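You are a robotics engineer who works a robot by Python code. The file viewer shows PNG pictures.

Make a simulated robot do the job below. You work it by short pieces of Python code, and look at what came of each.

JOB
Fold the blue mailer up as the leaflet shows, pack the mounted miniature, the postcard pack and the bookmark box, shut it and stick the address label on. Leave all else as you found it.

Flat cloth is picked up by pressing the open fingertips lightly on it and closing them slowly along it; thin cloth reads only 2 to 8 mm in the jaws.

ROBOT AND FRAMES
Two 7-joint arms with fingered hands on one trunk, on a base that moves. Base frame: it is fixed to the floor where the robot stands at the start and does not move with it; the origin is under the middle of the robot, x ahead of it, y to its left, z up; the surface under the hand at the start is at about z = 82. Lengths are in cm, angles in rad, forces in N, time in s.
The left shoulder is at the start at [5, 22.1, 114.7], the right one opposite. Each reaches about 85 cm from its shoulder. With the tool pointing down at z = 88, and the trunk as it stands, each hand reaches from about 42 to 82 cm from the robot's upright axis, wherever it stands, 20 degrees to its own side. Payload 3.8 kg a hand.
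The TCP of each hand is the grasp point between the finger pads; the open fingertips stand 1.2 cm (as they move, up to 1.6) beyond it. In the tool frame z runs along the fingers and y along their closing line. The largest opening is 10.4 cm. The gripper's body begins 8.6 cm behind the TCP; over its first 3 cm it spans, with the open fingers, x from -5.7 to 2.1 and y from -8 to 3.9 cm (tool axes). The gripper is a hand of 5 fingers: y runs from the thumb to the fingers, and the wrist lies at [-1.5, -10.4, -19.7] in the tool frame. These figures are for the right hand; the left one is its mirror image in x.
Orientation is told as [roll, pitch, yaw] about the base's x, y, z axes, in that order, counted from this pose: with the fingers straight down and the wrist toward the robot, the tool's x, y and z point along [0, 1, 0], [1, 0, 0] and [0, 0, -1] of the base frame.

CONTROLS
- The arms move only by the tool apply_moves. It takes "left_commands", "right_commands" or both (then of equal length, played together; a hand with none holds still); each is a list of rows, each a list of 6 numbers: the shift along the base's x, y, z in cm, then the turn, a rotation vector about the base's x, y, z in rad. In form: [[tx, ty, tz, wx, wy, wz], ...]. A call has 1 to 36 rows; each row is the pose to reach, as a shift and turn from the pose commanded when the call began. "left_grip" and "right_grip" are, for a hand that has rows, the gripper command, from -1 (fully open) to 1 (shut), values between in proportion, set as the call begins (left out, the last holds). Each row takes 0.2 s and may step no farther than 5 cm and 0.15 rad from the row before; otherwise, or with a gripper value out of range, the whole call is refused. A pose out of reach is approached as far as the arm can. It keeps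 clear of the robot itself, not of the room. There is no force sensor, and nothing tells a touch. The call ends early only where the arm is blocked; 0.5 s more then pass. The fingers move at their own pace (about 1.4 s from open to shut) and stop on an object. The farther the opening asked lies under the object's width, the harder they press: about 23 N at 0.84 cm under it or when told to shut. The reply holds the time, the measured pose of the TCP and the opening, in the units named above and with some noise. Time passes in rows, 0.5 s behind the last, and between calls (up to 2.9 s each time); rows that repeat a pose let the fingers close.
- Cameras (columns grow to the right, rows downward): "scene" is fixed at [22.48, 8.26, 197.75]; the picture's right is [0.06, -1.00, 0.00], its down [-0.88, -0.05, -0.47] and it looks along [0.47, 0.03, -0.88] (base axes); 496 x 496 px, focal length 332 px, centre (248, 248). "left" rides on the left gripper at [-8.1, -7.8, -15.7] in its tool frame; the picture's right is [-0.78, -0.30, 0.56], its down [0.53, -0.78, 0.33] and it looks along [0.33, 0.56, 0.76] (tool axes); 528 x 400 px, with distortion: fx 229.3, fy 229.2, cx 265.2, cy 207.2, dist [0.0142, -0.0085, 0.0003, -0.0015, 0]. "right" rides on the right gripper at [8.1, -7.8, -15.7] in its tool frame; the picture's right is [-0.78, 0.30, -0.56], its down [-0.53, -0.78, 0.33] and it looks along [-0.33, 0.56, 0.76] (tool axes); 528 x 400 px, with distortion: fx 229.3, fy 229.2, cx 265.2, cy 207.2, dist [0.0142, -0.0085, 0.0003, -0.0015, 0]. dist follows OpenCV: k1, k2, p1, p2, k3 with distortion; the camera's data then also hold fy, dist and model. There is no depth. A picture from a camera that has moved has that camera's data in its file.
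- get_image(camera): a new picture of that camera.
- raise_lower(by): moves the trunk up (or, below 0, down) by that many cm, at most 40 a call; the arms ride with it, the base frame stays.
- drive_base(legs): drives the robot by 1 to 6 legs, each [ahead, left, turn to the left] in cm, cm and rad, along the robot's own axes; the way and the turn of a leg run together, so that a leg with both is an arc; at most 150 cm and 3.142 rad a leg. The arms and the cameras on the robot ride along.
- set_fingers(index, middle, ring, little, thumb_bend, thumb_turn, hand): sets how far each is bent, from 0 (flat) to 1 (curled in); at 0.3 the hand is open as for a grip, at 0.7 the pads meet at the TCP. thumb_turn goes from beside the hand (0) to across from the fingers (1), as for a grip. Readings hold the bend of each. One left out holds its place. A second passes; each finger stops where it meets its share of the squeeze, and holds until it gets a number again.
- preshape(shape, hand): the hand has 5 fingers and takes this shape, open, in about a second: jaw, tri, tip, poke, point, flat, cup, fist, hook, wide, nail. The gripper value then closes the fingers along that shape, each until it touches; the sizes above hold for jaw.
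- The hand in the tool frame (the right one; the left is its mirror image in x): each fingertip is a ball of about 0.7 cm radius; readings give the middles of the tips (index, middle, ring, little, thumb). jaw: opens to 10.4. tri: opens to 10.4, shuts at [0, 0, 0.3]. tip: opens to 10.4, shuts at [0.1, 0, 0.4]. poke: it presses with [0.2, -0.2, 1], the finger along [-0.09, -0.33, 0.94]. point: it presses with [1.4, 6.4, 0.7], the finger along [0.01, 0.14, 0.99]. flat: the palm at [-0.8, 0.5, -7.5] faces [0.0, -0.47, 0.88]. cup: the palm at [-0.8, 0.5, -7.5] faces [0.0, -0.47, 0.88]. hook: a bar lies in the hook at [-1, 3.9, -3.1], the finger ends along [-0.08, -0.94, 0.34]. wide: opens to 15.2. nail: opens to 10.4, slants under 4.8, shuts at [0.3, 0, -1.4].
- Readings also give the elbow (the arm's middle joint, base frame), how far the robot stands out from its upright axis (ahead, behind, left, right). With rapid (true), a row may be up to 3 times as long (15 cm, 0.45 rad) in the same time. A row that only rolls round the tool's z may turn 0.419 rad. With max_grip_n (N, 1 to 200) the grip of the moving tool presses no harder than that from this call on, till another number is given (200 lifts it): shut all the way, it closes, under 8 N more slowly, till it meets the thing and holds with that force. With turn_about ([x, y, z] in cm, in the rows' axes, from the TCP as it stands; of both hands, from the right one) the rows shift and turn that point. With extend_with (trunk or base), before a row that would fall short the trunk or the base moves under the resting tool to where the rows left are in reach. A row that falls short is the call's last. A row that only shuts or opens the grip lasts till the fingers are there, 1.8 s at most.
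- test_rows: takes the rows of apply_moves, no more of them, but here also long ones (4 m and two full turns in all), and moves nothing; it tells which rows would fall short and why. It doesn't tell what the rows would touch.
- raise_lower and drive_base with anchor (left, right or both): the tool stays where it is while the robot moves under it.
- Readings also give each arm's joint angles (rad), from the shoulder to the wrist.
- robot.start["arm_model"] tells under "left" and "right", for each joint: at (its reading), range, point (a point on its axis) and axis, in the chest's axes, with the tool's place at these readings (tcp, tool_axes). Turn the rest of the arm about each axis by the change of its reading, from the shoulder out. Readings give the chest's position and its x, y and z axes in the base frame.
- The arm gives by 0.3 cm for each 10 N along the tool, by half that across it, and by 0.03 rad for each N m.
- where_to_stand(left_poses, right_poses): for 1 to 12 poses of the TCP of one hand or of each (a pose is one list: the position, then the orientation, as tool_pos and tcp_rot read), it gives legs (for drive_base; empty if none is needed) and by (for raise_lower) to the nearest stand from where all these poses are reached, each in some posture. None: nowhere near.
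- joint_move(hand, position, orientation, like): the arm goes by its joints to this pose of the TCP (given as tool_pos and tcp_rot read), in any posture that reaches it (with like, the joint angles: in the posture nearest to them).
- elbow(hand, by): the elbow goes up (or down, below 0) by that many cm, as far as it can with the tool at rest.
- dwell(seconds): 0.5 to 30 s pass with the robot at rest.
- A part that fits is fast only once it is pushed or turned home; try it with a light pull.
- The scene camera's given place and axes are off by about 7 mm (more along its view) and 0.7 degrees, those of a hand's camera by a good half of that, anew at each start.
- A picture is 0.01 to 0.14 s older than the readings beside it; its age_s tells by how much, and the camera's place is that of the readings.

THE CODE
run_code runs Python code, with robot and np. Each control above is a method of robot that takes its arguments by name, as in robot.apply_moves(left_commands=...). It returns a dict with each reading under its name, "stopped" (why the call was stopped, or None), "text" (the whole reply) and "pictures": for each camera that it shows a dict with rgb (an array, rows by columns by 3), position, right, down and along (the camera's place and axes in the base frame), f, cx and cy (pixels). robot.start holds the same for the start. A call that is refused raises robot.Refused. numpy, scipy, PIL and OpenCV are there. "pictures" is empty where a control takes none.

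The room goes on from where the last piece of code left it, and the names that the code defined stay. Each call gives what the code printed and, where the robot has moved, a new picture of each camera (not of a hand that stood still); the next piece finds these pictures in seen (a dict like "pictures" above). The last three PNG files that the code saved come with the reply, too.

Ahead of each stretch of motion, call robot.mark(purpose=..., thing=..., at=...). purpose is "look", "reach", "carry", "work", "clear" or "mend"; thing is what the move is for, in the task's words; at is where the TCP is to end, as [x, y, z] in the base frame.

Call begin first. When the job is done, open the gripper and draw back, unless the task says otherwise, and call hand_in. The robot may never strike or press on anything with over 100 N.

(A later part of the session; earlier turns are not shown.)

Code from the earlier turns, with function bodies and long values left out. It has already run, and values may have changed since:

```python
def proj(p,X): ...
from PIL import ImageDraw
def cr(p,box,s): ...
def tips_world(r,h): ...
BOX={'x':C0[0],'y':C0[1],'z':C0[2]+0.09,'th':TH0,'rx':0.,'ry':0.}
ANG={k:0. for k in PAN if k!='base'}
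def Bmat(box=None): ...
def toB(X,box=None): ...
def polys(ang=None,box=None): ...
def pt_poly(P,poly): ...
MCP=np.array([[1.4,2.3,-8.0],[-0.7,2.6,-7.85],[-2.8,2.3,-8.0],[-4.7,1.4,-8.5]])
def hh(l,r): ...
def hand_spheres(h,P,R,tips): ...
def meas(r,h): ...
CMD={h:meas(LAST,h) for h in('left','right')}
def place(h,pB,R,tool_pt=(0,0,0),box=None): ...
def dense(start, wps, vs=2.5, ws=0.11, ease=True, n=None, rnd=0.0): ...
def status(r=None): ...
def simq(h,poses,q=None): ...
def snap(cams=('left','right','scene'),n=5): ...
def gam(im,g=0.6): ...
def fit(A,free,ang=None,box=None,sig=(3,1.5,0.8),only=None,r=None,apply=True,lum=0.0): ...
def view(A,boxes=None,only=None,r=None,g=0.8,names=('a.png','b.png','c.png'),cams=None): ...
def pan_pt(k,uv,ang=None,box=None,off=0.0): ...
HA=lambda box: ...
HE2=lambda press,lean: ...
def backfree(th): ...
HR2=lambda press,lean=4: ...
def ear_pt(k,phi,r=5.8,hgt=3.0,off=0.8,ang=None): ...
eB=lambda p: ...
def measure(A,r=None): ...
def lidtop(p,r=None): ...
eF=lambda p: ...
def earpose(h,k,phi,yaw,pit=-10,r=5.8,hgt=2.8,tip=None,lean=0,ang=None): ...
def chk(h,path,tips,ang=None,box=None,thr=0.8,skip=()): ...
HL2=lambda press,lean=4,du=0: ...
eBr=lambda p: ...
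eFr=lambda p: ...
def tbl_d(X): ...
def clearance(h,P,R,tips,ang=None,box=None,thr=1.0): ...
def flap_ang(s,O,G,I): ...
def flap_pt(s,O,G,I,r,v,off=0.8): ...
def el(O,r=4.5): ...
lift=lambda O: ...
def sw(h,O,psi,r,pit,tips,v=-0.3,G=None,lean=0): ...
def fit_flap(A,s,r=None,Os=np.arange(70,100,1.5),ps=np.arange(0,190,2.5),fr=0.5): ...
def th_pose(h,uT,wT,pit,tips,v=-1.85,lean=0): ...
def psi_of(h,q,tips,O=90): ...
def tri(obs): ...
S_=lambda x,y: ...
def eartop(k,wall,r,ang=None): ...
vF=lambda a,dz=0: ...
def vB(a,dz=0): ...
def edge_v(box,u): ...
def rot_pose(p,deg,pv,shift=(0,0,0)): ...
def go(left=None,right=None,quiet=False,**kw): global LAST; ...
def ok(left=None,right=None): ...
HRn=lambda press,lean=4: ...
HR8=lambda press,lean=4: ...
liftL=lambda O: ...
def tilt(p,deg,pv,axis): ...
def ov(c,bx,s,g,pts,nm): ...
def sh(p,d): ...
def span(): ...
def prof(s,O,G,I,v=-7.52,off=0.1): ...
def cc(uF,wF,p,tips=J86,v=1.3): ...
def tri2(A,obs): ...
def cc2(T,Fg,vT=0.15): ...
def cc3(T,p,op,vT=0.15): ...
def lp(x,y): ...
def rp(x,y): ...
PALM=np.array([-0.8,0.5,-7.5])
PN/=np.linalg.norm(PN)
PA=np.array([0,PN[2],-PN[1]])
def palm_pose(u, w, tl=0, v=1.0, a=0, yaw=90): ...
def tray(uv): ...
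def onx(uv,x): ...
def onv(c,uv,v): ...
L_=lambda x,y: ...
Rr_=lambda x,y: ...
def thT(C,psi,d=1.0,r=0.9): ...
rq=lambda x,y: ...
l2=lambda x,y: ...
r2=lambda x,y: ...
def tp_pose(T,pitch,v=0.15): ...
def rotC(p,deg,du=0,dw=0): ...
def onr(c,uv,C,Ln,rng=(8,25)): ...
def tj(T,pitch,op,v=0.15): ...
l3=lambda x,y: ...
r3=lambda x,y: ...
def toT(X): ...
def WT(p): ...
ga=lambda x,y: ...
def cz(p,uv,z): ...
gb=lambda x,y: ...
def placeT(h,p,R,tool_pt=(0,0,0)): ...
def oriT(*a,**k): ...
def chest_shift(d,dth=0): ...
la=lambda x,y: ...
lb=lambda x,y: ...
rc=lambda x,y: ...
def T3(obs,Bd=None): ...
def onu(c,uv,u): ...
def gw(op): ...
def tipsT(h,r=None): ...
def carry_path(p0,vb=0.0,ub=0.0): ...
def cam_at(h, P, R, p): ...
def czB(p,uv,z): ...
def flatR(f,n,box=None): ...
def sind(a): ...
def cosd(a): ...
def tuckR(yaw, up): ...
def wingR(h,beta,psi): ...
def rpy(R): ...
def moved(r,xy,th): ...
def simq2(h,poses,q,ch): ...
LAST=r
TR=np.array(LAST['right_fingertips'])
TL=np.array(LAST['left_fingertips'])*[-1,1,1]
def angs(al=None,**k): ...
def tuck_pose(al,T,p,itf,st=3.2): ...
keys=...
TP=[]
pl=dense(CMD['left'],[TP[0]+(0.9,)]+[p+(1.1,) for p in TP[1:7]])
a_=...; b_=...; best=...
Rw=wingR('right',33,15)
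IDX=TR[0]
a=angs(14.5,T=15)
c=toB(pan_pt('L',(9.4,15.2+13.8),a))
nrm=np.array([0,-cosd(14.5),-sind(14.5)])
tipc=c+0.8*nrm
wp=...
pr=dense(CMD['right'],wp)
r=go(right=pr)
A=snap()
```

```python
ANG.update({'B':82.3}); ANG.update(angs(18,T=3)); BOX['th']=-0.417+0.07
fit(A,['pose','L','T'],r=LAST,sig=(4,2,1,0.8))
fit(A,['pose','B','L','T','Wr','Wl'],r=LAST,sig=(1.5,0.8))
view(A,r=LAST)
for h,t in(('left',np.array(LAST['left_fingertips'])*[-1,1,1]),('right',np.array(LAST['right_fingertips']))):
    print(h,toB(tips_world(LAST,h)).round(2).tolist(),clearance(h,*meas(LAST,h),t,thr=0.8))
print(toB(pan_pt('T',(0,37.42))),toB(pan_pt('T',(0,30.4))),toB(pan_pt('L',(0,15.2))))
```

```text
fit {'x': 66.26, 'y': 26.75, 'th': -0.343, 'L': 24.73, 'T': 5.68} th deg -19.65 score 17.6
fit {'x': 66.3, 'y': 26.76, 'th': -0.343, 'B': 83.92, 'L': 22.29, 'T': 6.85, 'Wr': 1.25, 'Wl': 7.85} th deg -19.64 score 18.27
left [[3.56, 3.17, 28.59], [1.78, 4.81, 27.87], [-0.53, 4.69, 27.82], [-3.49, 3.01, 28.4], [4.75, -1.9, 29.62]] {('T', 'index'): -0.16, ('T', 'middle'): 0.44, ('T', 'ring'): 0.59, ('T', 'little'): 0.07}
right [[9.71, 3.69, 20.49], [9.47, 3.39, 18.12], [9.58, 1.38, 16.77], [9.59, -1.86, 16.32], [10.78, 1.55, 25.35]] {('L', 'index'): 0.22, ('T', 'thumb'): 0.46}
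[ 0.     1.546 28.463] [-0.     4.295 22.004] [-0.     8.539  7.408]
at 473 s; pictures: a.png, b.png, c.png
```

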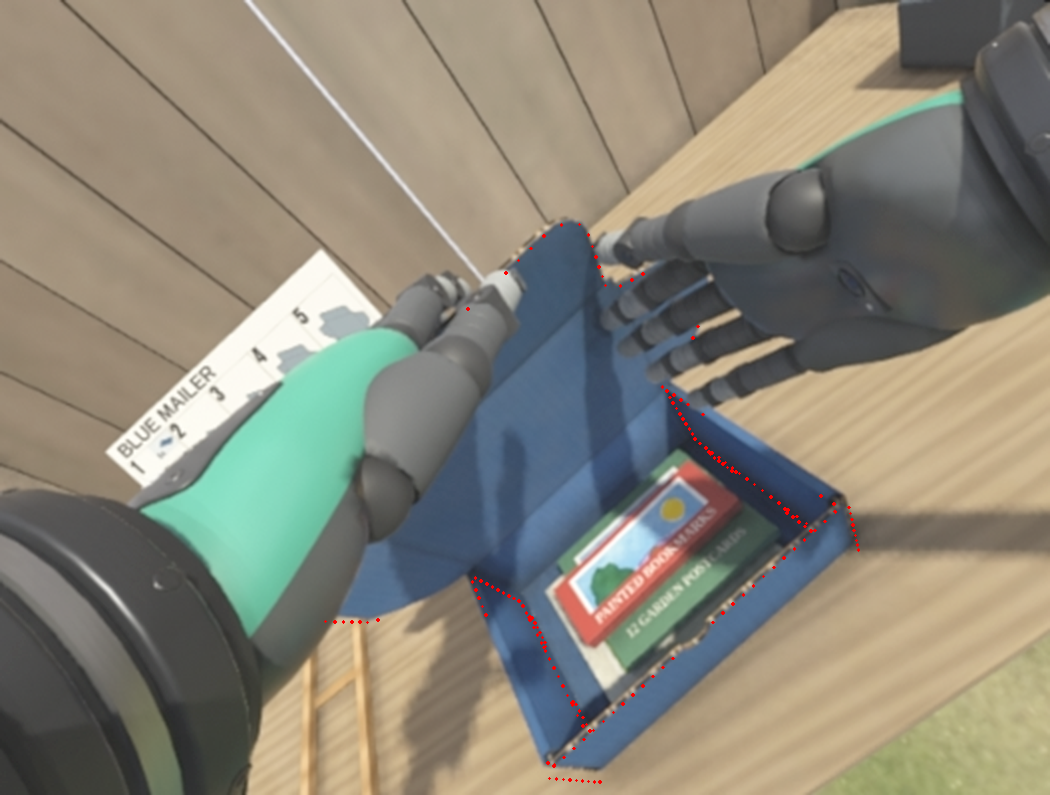

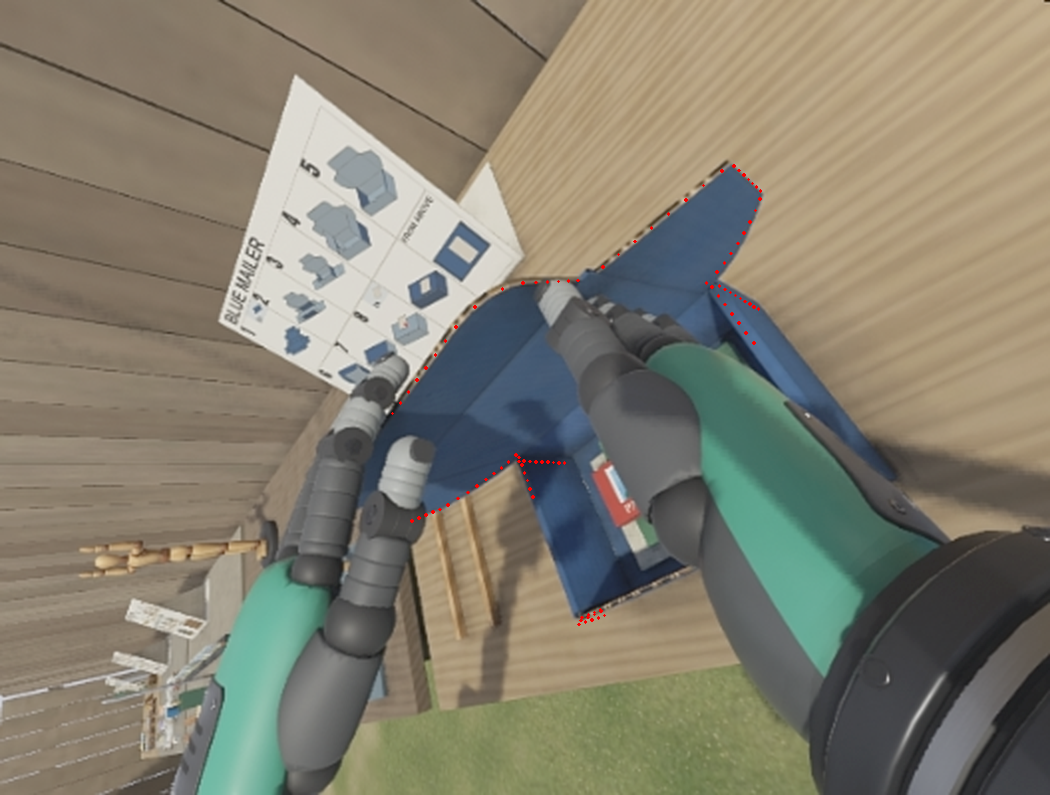

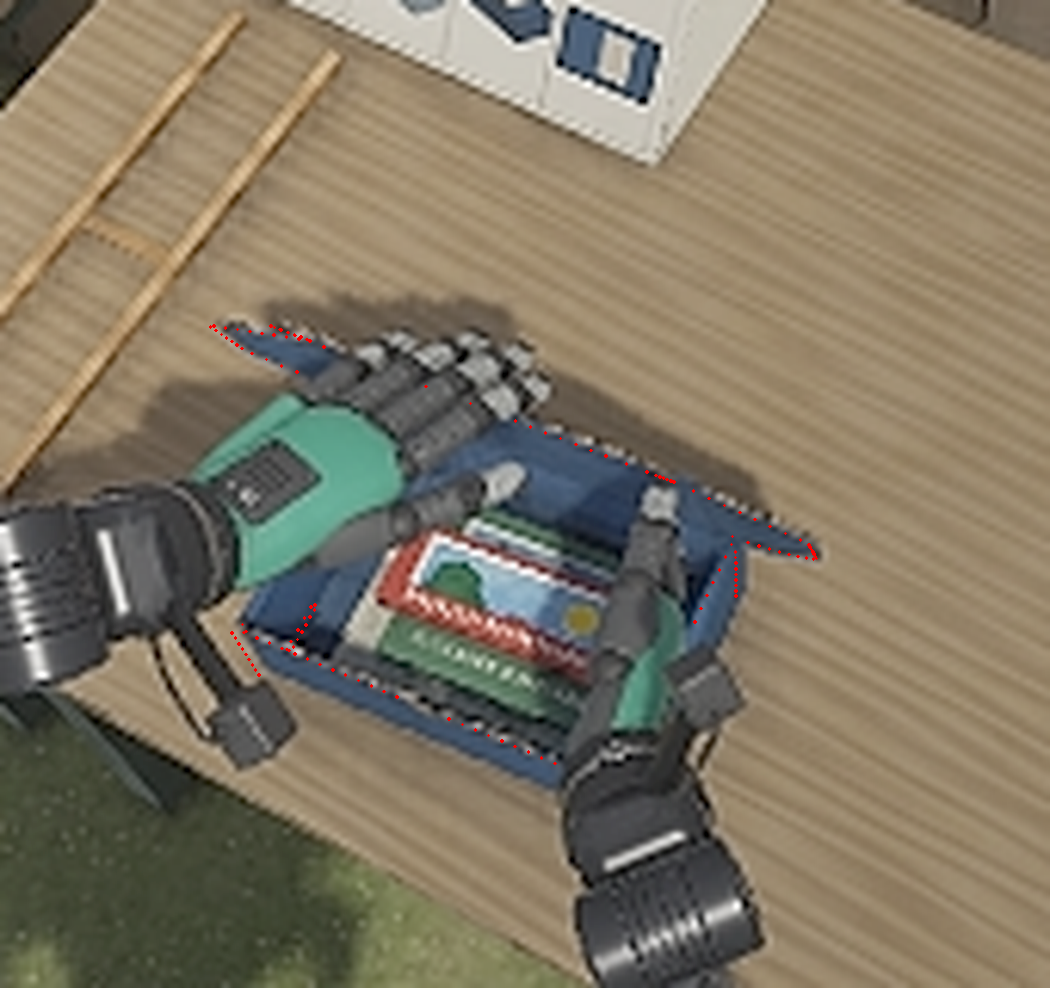

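```python
a_,b_=fit(A,['pose','rx','L','T'],r=LAST,sig=(1.5,0.8),apply=False)
keys=[(15.8,10,-10,0.6),(14.5,18,-5,0.7),(12.5,30,-3,0.65),(10,45,0,0.55)]
TP=[]
for k in keys:
    ps,inf=tuck_pose(*k,st=3.4); TP.append(ps); print(k,inf,toB(ps[0]+ps[1]@(TL[1]*[-1,1,1])).round(2))
pl=dense(CMD['left'],[p+(0.7,) for p in TP],ws=0.06)
ip=toB(CMD['right'][0]+CMD['right'][1]@IDX); Rr_=CMD['right'][1]
pr=dense(CMD['right'],[place('right',ip+[0.25,-0.05,0],Rr_,IDX)+(0.15,),place('right',ip+[3,-1.0,-0.2],Rr_,IDX)+(1.5,),place('right',(19.5,1.5,20),Rr_,IDX)+(2.5,)],n=len(pl))
print(len(pl),ok(left=pl,right=pr),[toB(p[0]+p[1]@IDX).round(1).tolist() for p in pr])
```

```text
fit {'x': 66.4, 'y': 26.69, 'th': -0.343, 'rx': 0.66, 'L': 22.0, 'T': 6.46} th deg -19.67 score 18.25
(15.8, 10, -10, 0.6) (1.0, 'index', [3.1, 1.7, 29.2], [-0.0, 1.34, 28.35]) [ 1.5   4.76 28.16]
(14.5, 18, -5, 0.7) (1.0, 'index', [3.1, 1.3, 28.9], [-0.0, 0.96, 28.04]) [ 1.5   4.37 28.05]
(12.5, 30, -3, 0.65) (1.0, 'index', [3.1, 0.8, 28.3], [0.0, 0.51, 27.42]) [ 1.5   3.92 27.6 ]
(10, 45, 0, 0.55) (1.0, 'index', [3.1, 0.4, 27.3], [0.0, 0.15, 26.4]) [ 1.5   3.55 26.85]
8 True [[9.8, 4.0, 20.5], [9.9, 4.0, 20.5], [10.7, 3.7, 20.5], [12.1, 3.2, 20.4], [14.0, 2.7, 20.3], [16.4, 2.2, 20.2], [18.4, 1.7, 20.1], [19.5, 1.5, 20.0]]
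at 473 s; pictures: scene
```

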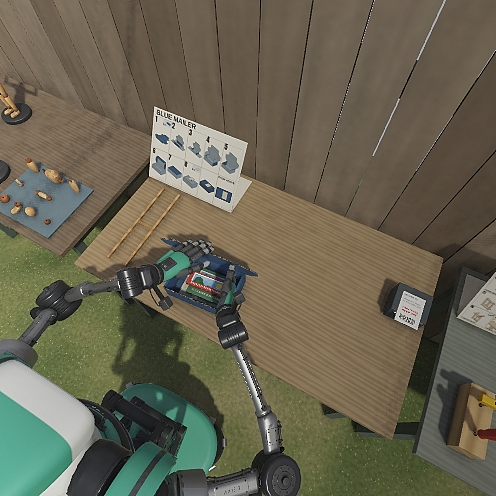

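```python
robot.mark(purpose='work',thing='mailer tuck flap',at=pl[-1][0].tolist())
r=go(left=pl,right=pr,max_grip_n=200)
A=snap()
ANG.update(angs(10,T=42))
fit(A,['L','T'],r=r,sig=(4,2,1))
fit(A,['pose','B','L','T'],r=r,sig=(1.5,0.8))
view(A,r=r)
```

```text
left tcpB [ 0.31 -4.91 20.29] err [-0.07 -0.05  0.28] [ 0.018  0.001 -0.001] w 9.61 flat q [1.101, 0.443, -0.991, 2.079, 0.161, -1.457, 0.969] elb [-35. -29.  19.]
   tipsB [[3.38, 1.78, 26.74], [1.44, 3.38, 27.29], [-0.86, 3.11, 27.17], [-3.77, 1.03, 26.75], [4.87, -3.34, 27.17]]
   tips [[-1.19, 9.48, -2.11], [1.1, 10.65, -2.08], [3.25, 9.84, -2.38], [5.52, 7.22, -3.35], [-3.96, 5.72, -4.72]] [0.02, 0.0, 0.0, 0.07, 0.7, 0.0]
right tcpB [14.51 -6.25 23.84] err [ 0.13 -0.06  0.08] [ 0.002 -0.001  0.   ] w 9.59 flat q [0.888, 1.265, -0.721, 2.03, 1.606, -0.586, 1.728] elb [ 46. -49.  27.]
   tipsB [[19.64, 1.49, 20.08], [19.41, 1.13, 17.59], [19.52, -0.88, 16.23], [19.57, -4.21, 15.83], [20.73, -0.73, 24.7]]
   tips [[1.24, 9.64, -2.42], [-1.06, 10.6, -1.99], [-3.28, 9.75, -2.45], [-5.42, 7.31, -3.32], [3.96, 5.74, -4.62]] [0.0, 0.0, 0.0, 0.02, 0.7, 0.0]
t 476.0 stopped None chest [12.64, 50.78, 115.24]
fit {'L': 31.92, 'T': 7.79} th deg -19.64 score 19.54
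fit {'x': 66.31, 'y': 26.78, 'th': -0.351, 'B': 82.86, 'L': 33.29, 'T': 7.2} th deg -20.1 score 20.54
at 476 s; pictures: scene, right, left, a.png, b.png, c.png
```

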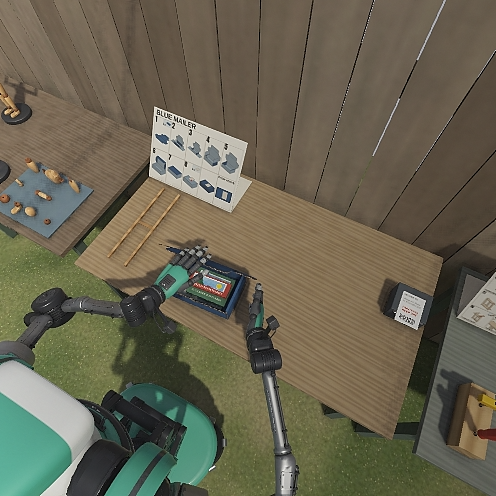

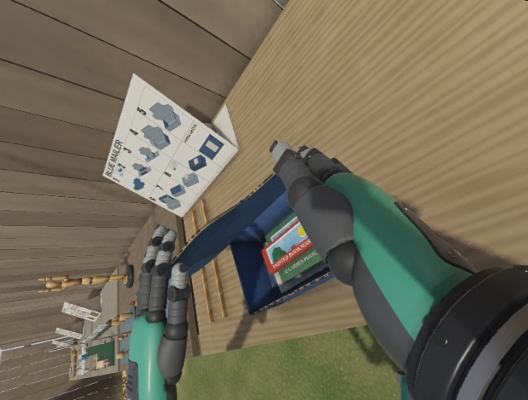

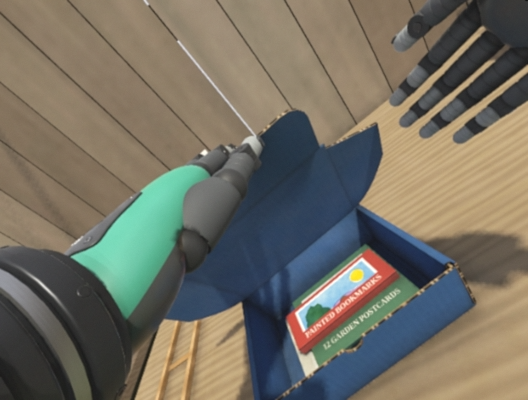

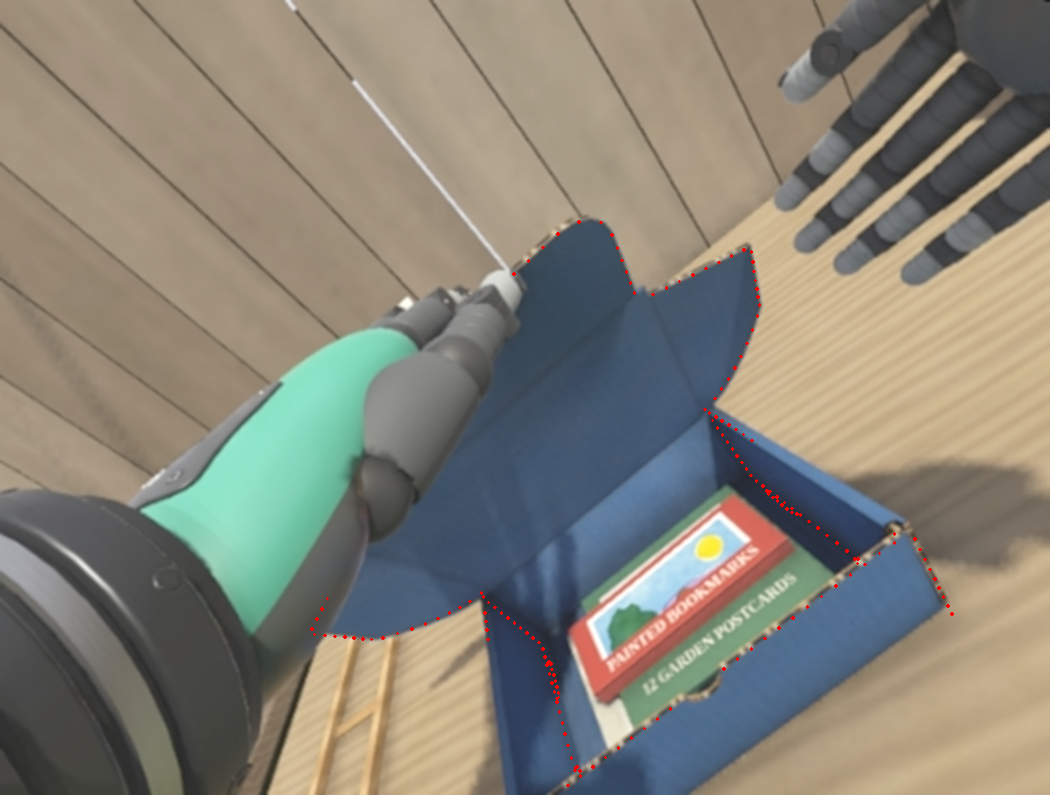

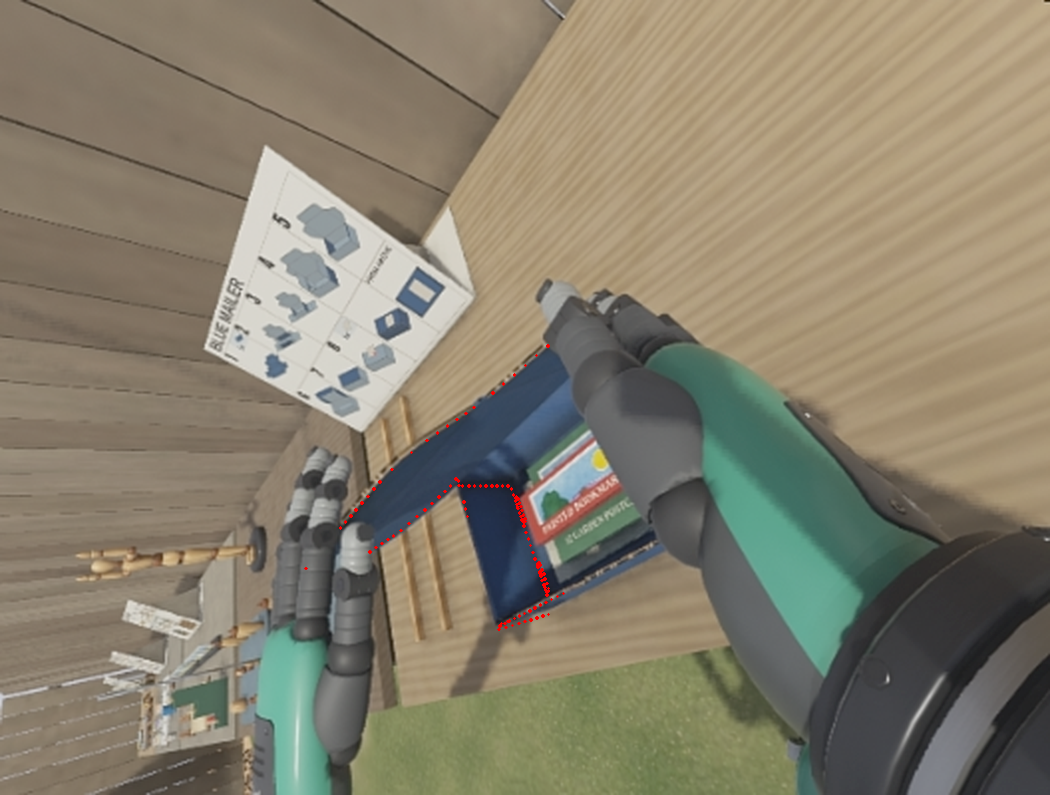

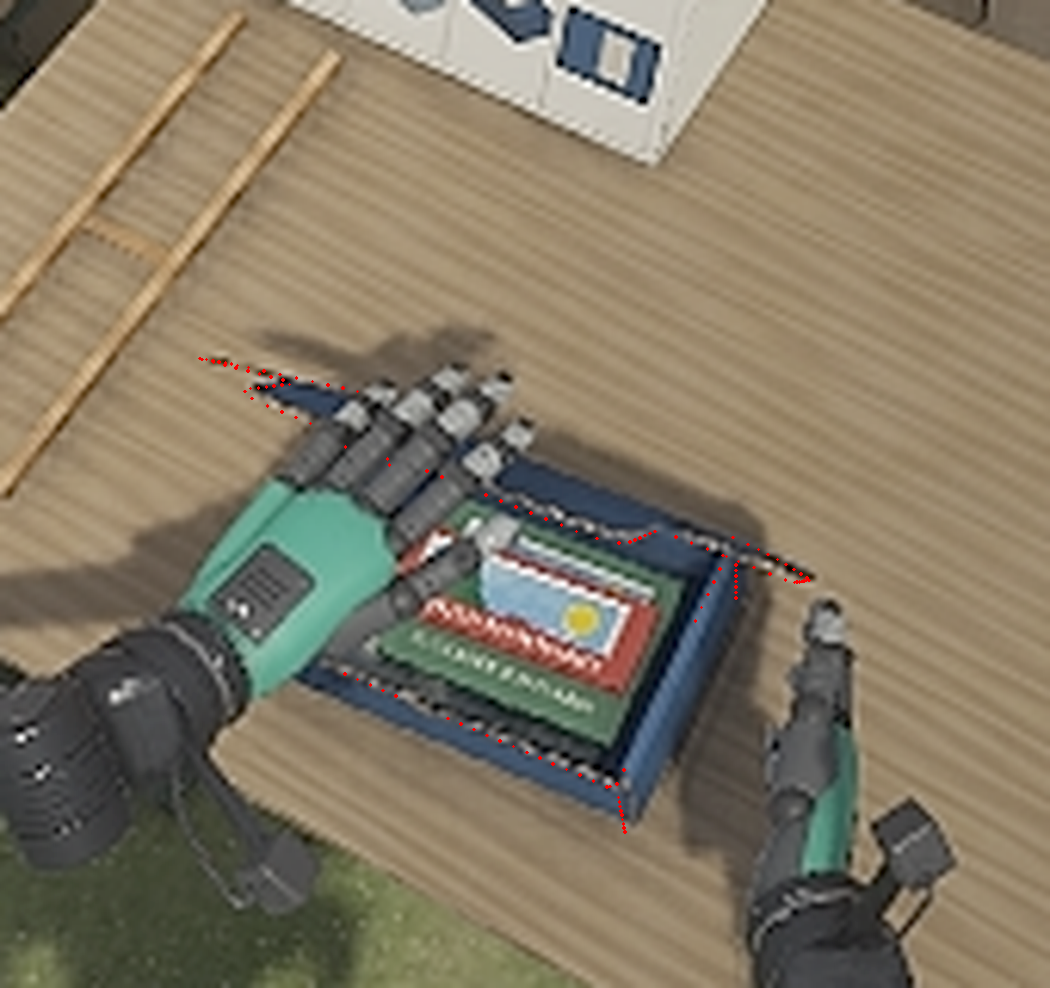

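```python
p=A['right']; bx=np.array([120,205,240,345]); s=7.5
im=gam(cr(p,bx,s),0.7); d=ImageDraw.Draw(im)
P,R=meas(LAST,'left'); t=np.array(LAST['left_fingertips'])
def dot(X,c):
    for x_,y_ in (proj(p,np.atleast_2d(X))+.5-bx[:2])*s: d.ellipse([x_-3,y_-3,x_+3,y_+3],fill=c)
for i,c in((0,(255,0,0)),(1,(0,255,0))):
    dot(np.array([P+R@(t[i]-k*PA) for k in range(0,10)]),c)
dot(np.array([pan_pt('T',(u,37.42)) for u in(2.5,0.3,8)]),(255,255,0))
im.save('a.png')
print(MCP,[( (m-PALM)@PA,(m-PALM)@PN) for m in np.array(MCP)])
print(toB(pan_pt('T',(0,37.42))),clearance('left',P,R,t*[-1,1,1],thr=0.8))
```

```text
[[ 1.4   2.3  -8.  ]
 [-0.7   2.6  -7.85]
 [-2.8   2.3  -8.  ]
 [-4.7   1.4  -8.5 ]] [(np.float64(1.3521813687273934), np.float64(-1.2890327947986864)), (np.float64(1.6874702255393383), np.float64(-1.2980540196456443)), (np.float64(1.3521813687273934), np.float64(-1.2890327947986864)), (np.float64(0.32275937785783587), np.float64(-1.306072886176274))]
[ 0.    -1.881 26.901] {('T', 'index'): -0.51, ('T', 'little'): 0.31, ('T', 'thumb'): 0.67}
at 476 s; pictures: a.png
```

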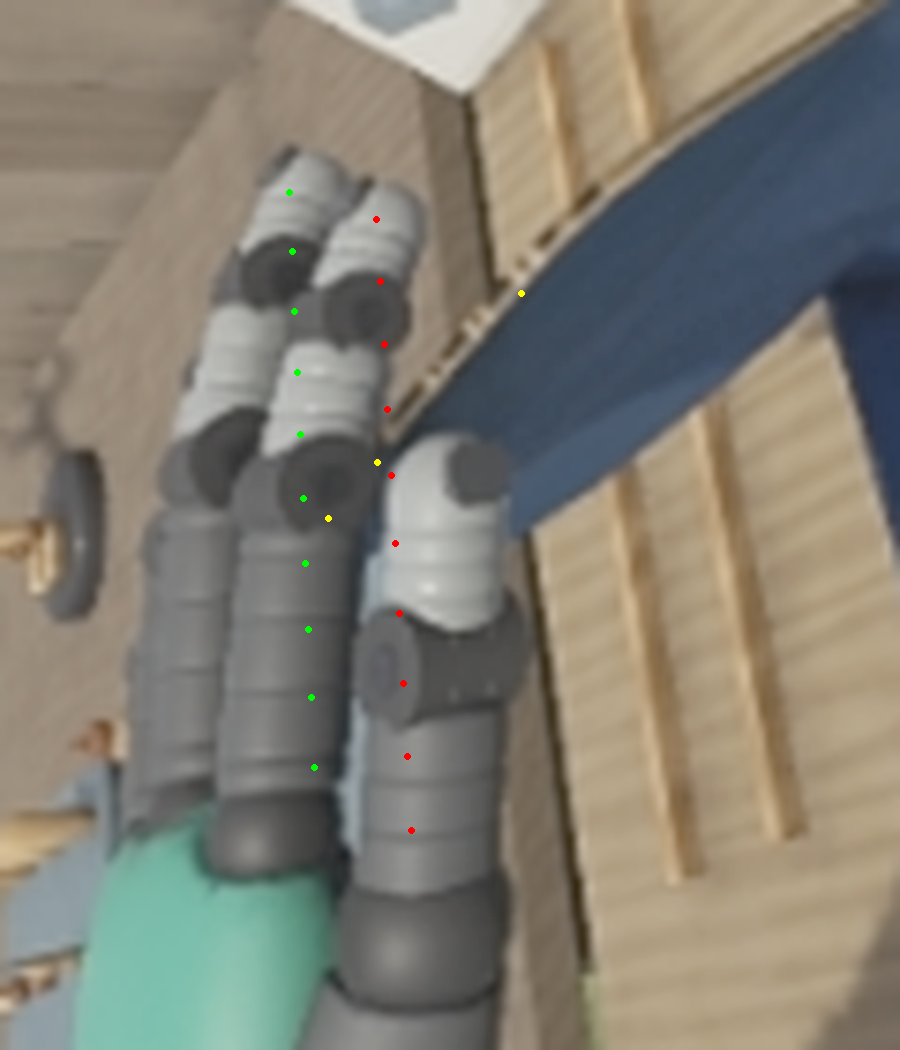

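```python
Pc,Rc_=CMD['left']; Ec=pan_pt('T',(2.4,37.42)); CT=Rc_.T@(Ec-Pc); print(CT)
def tk(al,T,p,itf):
    E=pan_pt('T',(2.4,37.42),angs(al,T=T)); R=tuckR(-15,p); n=Bmat()@np.array([0,sind(p-8),-cosd(p-8)])
    return E-R@CT+itf*n,R
keys=[(24,7,6,0.15),(20.5,7,14,0.25),(16.5,7,21,0.3),(14.5,9,23,0.55),(14.5,16,24,0.65),(15,28,26,0.55),(15.5,45,28,0.45)]
TP=[tk(*k) for k in keys]
rest=[tk(*k) for k in[(15.5,62,30,0.35),(14.5,80,31,0.3),(13,100,32,0.3)]]
pl=dense(CMD['left'],[p+(0.8,) for p in TP],ws=0.08)
print(len(pl),ok(left=pl+dense(TP[-1],rest)),chk('left',rest[-1:],TL,ang=angs(13,T=100),thr=1.5),simq('left',pl+rest))
robot.mark(purpose='work',thing='mailer tuck flap',at=rest[-1][0].tolist())
r=go(left=pl)
A=snap()
ANG.update(angs(15.5,T=42))
fit(A,['L','T'],r=r,sig=(4,2,1))
fit(A,['pose','B','L','T'],r=r,sig=(1.5,0.8))
view(A,r=r)
```

```text
[-1.147  6.232 -4.494]
16 True {('L', 'middle'): (0.93, 0), ('L', 'ring'): (1.13, 0), ('T', 'index'): (-0.97, 0), ('T', 'middle'): (-0.28, 0), ('T', 'ring'): (-0.43, 0), ('T', 'little'): (-0.75, 0), ('T', 'thumb'): (0.57, 0)} (array([ 0.86,  0.5 , -1.22,  1.83, -0.82, -1.  ,  1.43]), np.float64(0.0))
left tcpB [ 0.53 -1.24 18.56] err [ 0.11 -0.52  0.97] [ 0.024 -0.002  0.001] w 9.61 flat q [0.946, 0.515, -1.155, 1.997, -0.56, -1.093, 1.218] elb [-37. -33.  15.]
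   tipsB [[3.5, 1.47, 27.47], [1.62, 2.73, 28.66], [-0.69, 2.41, 28.61], [-3.56, 0.94, 27.19], [5.08, -3.12, 25.37]]
   tips [[-1.15, 9.45, -2.25], [1.1, 10.65, -2.08], [3.26, 9.93, -2.6], [5.52, 7.35, -3.39], [-3.96, 5.72, -4.72]] [0.02, 0.0, 0.0, 0.05, 0.7, 0.0]
right tcpB [14.42 -6.37 23.93] err [-0.02 -0.29  0.17] [ 0.005 -0.003 -0.   ] w 9.59 flat q [0.89, 1.265, -0.721, 2.03, 1.606, -0.588, 1.728] elb [ 46. -49.  27.]
   tipsB [[19.5, 1.42, 20.21], [19.28, 1.06, 17.72], [19.41, -0.94, 16.35], [19.48, -4.27, 15.94], [20.6, -0.81, 24.82]]
   tips [[1.24, 9.64, -2.42], [-1.06, 10.6, -1.99], [-3.28, 9.75, -2.45], [-5.42, 7.31, -3.32], [3.96, 5.74, -4.62]] [0.0, 0.0, 0.0, 0.02, 0.7, 0.0]
t 479.7 stopped None chest [12.34, 50.78, 115.1]
fit {'L': 23.69, 'T': 42.42} th deg -20.1 score 15.54
fit {'x': 66.63, 'y': 26.51, 'th': -0.344, 'B': 78.46, 'L': 31.92, 'T': 36.26} th deg -19.68 score 16.77
at 481 s; pictures: scene, left, a.png, b.png, c.png
```

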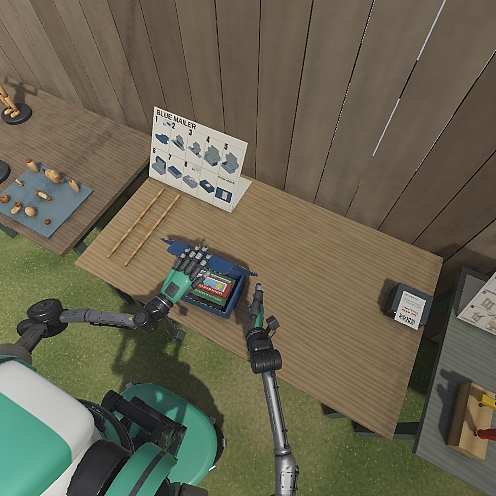

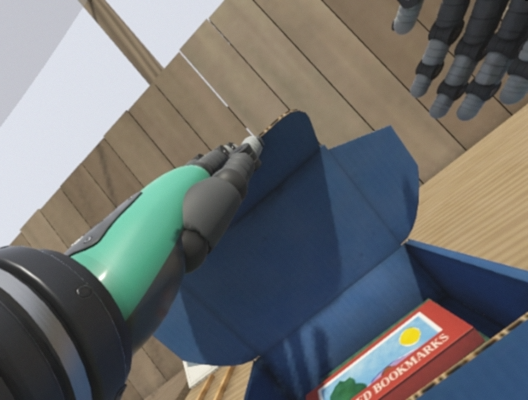

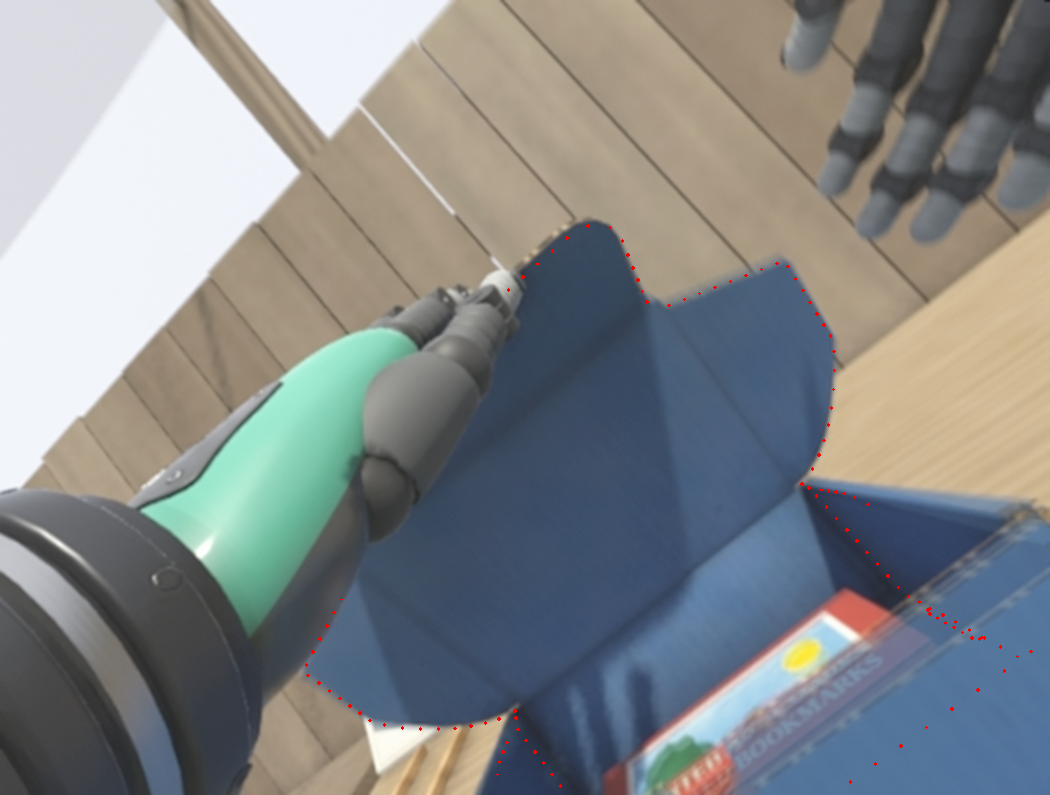

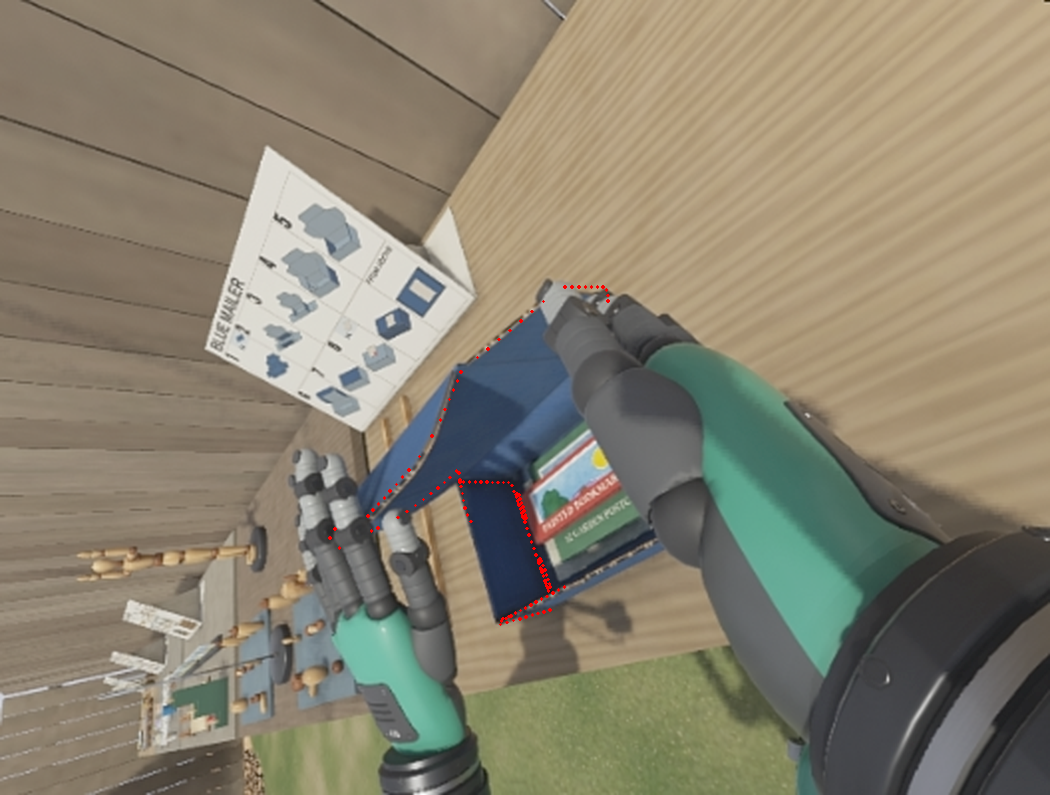

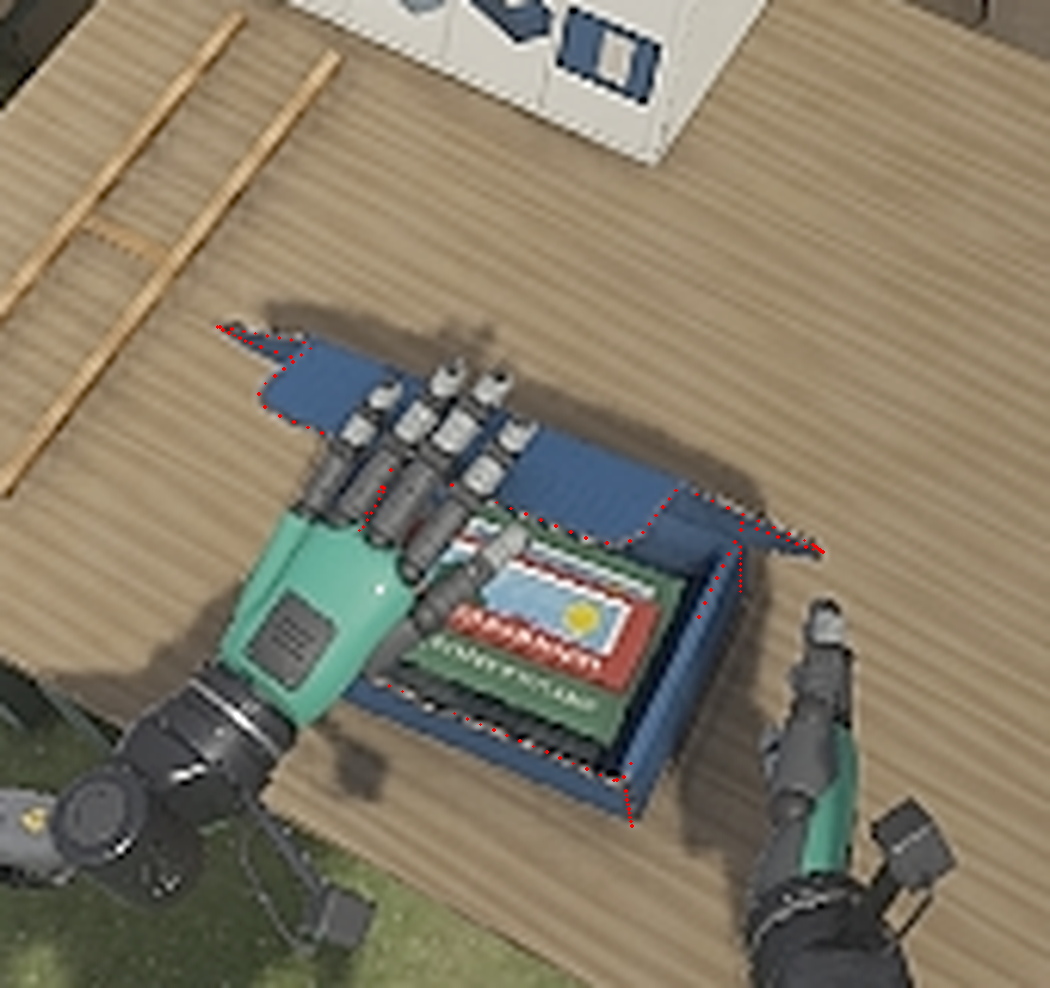

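```python
g=robot.get_image(camera='left'); print([k for k in g.keys()])
if 'left_tool_pos' in g: status(g); LAST=g
A=snap()
fit(A,['pose','B','L','T'],r=LAST,sig=(1.5,0.8))
fit(A,['pose','rx','B','L','T'],r=LAST,sig=(1.5,0.8),apply=False)
view(A,r=LAST)
print(toB(pan_pt('T',(2.4,37.42))),toB(CMD['left'][0]+CMD['left'][1]@CT))
```

```text
['stopped', 'text', 'taken', 'pictures']
fit {'x': 66.5, 'y': 26.47, 'th': -0.349, 'B': 77.9, 'L': 32.1, 'T': 36.81} th deg -19.99 score 18.8
fit {'x': 66.53, 'y': 26.44, 'th': -0.347, 'rx': 0.14, 'B': 78.18, 'L': 31.71, 'T': 36.94} th deg -19.9 score 18.83
[ 2.4   -1.763 25.411] [ 2.168 -1.63  25.073]
at 481 s; pictures: a.png, b.png, c.png
```

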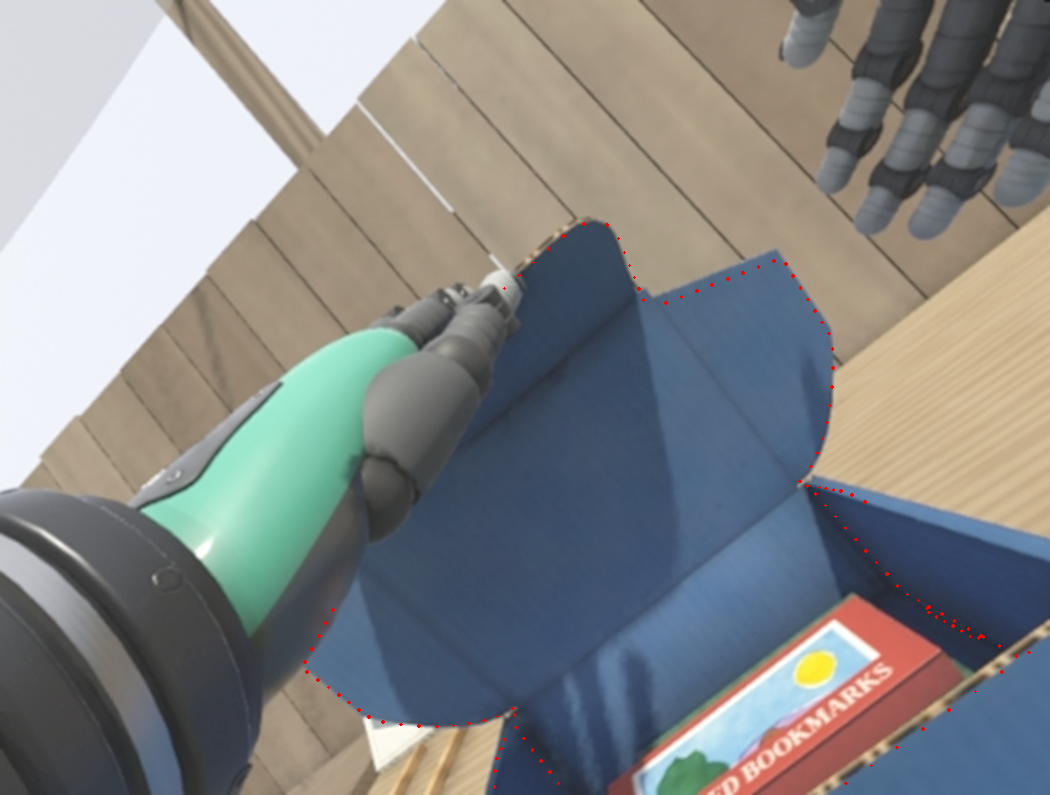

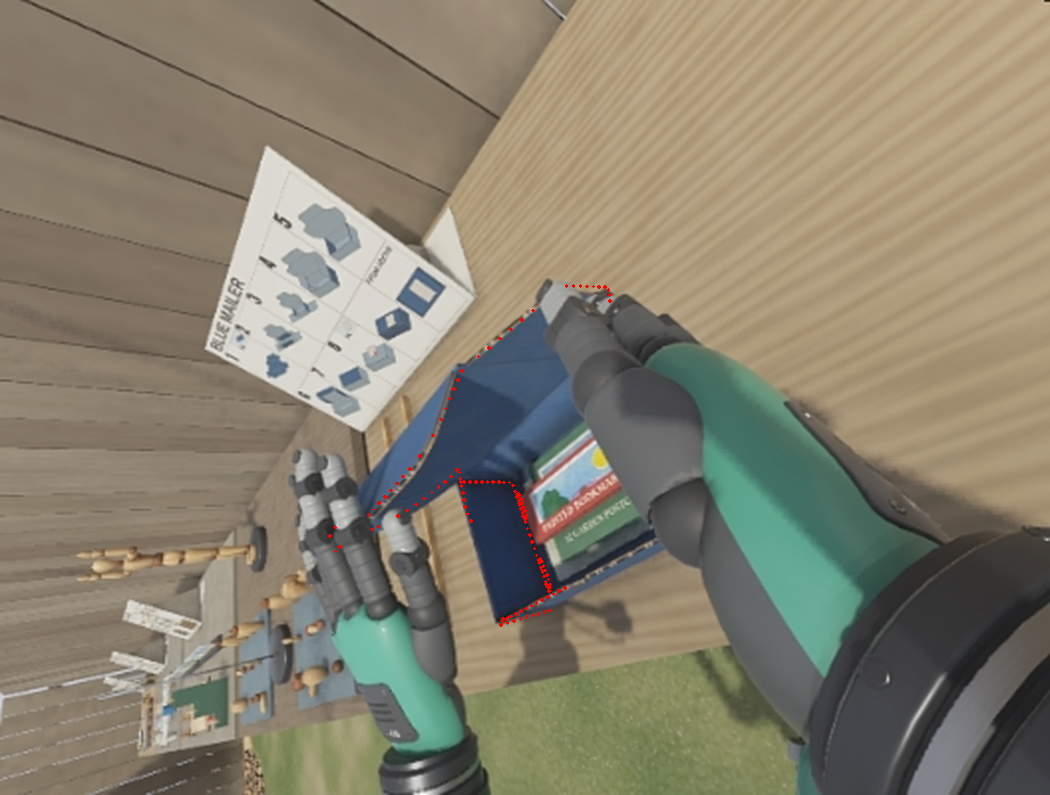

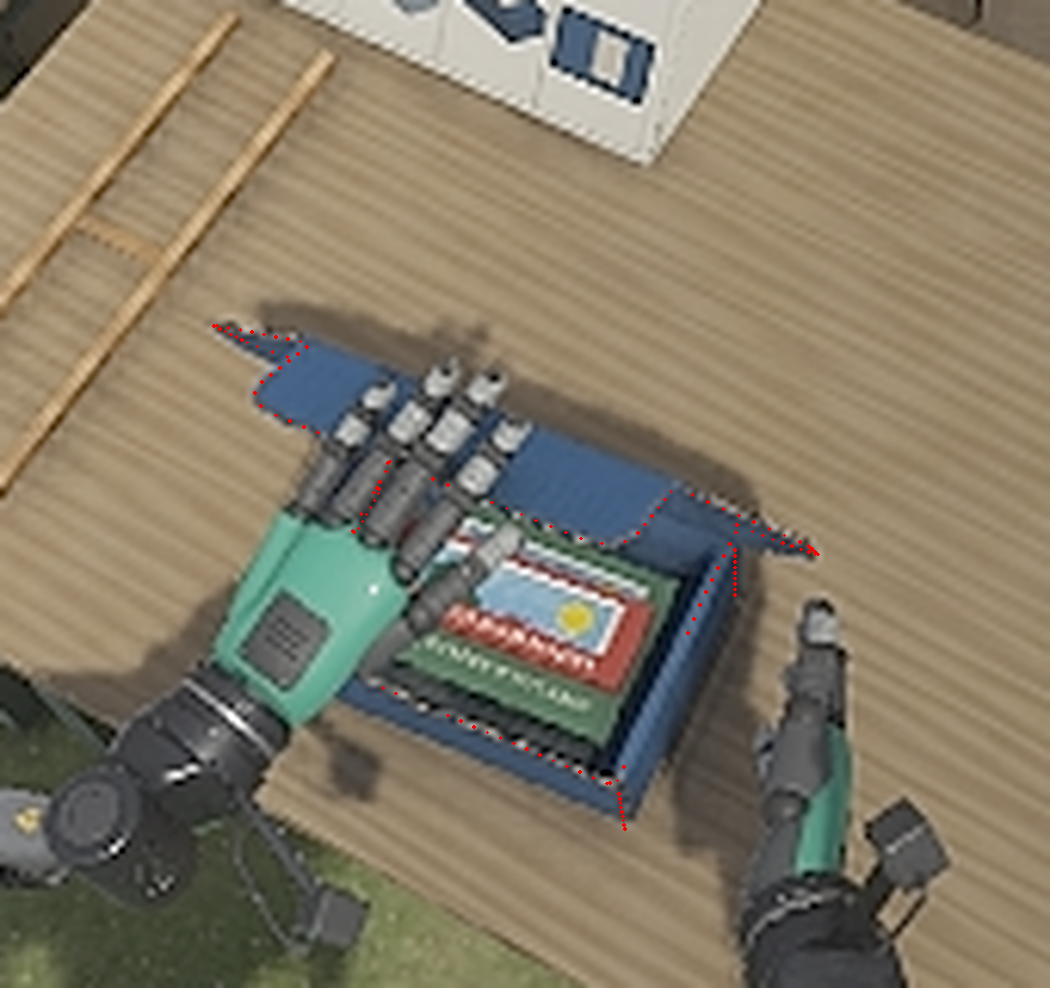

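```python
rest=[tk(*k) for k in[(19.5,50,30,0.35),(19,65,33,0.3),(18,82,37,0.27),(17,100,41,0.25)]]
pl=dense(CMD['left'],[p+(0.9,) for p in rest],ws=0.08)
print(len(pl),ok(left=pl),chk('left',rest[-1:],TL,ang=angs(17,T=100),thr=3),simq('left',pl))
r=go(left=pl)
ANG.update(angs(17,T=100))
A=snap()
A=snap()
fit(A,['L','T'],r=r,sig=(4,2,1))
fit(A,['pose','B','L','T'],r=r,sig=(1.5,0.8))
view(A,r=r)
```

```text
10 True {('F', 'thumb'): (1.57, 0), ('L', 'index'): (2.46, 0), ('L', 'middle'): (1.2, 0), ('L', 'ring'): (1.33, 0), ('T', 'index'): (-1.03, 0), ('T', 'middle'): (0.24, 0), ('T', 'ring'): (0.06, 0), ('T', 'little'): (-0.42, 0), ('T', 'thumb'): (0.55, 0), ('T', 'palm'): (3.0, 0)} (array([ 0.86,  0.46, -1.27,  1.69, -1.09, -0.99,  1.63]), np.float64(0.0))
left tcpB [ 0.46  0.72 11.61] err [ 0.04 -0.31  0.34] [ 0.006  0.001 -0.006] w 0.0 flat q [0.85, 0.468, -1.262, 1.714, -1.103, -0.986, 1.613] elb [-35. -34.  13.]
   tipsB [[3.53, 1.53, 21.05], [1.59, 2.5, 22.31], [-0.9, 2.28, 21.94], [-3.49, 0.92, 20.72], [5.0, -2.56, 17.88]]
   tips [[-1.18, 9.63, -2.28], [1.1, 10.65, -2.08], [3.4, 9.67, -2.47], [5.41, 7.5, -3.62], [-3.96, 5.72, -4.72]] [0.0, 0.0, 0.0, 0.01, 0.7, 0.0]
right tcpB [14.29 -6.5  23.92] err [ 0.09 -0.11  0.16] [ 0.002 -0.004  0.002] w 9.59 flat q [0.892, 1.265, -0.719, 2.032, 1.606, -0.588, 1.73] elb [ 46. -49.  26.]
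   tipsB [[19.38, 1.27, 20.18], [19.16, 0.91, 17.68], [19.29, -1.09, 16.33], [19.36, -4.43, 15.93], [20.47, -0.94, 24.8]]
   tips [[1.24, 9.64, -2.42], [-1.06, 10.6, -1.99], [-3.28, 9.75, -2.45], [-5.42, 7.31, -3.32], [3.96, 5.74, -4.62]] [0.0, 0.0, 0.0, 0.02, 0.7, 0.0]
t 483.1 stopped None chest [12.51, 50.74, 115.09]
fit {'L': 27.64, 'T': 103.52} th deg -19.99 score 5.35
fit {'x': 65.75, 'y': 27.48, 'th': -0.315, 'B': 74.29, 'L': 34.55, 'T': 101.84} th deg -18.07 score 6.67
at 483 s; pictures: scene, left, a.png, b.png, c.png
```

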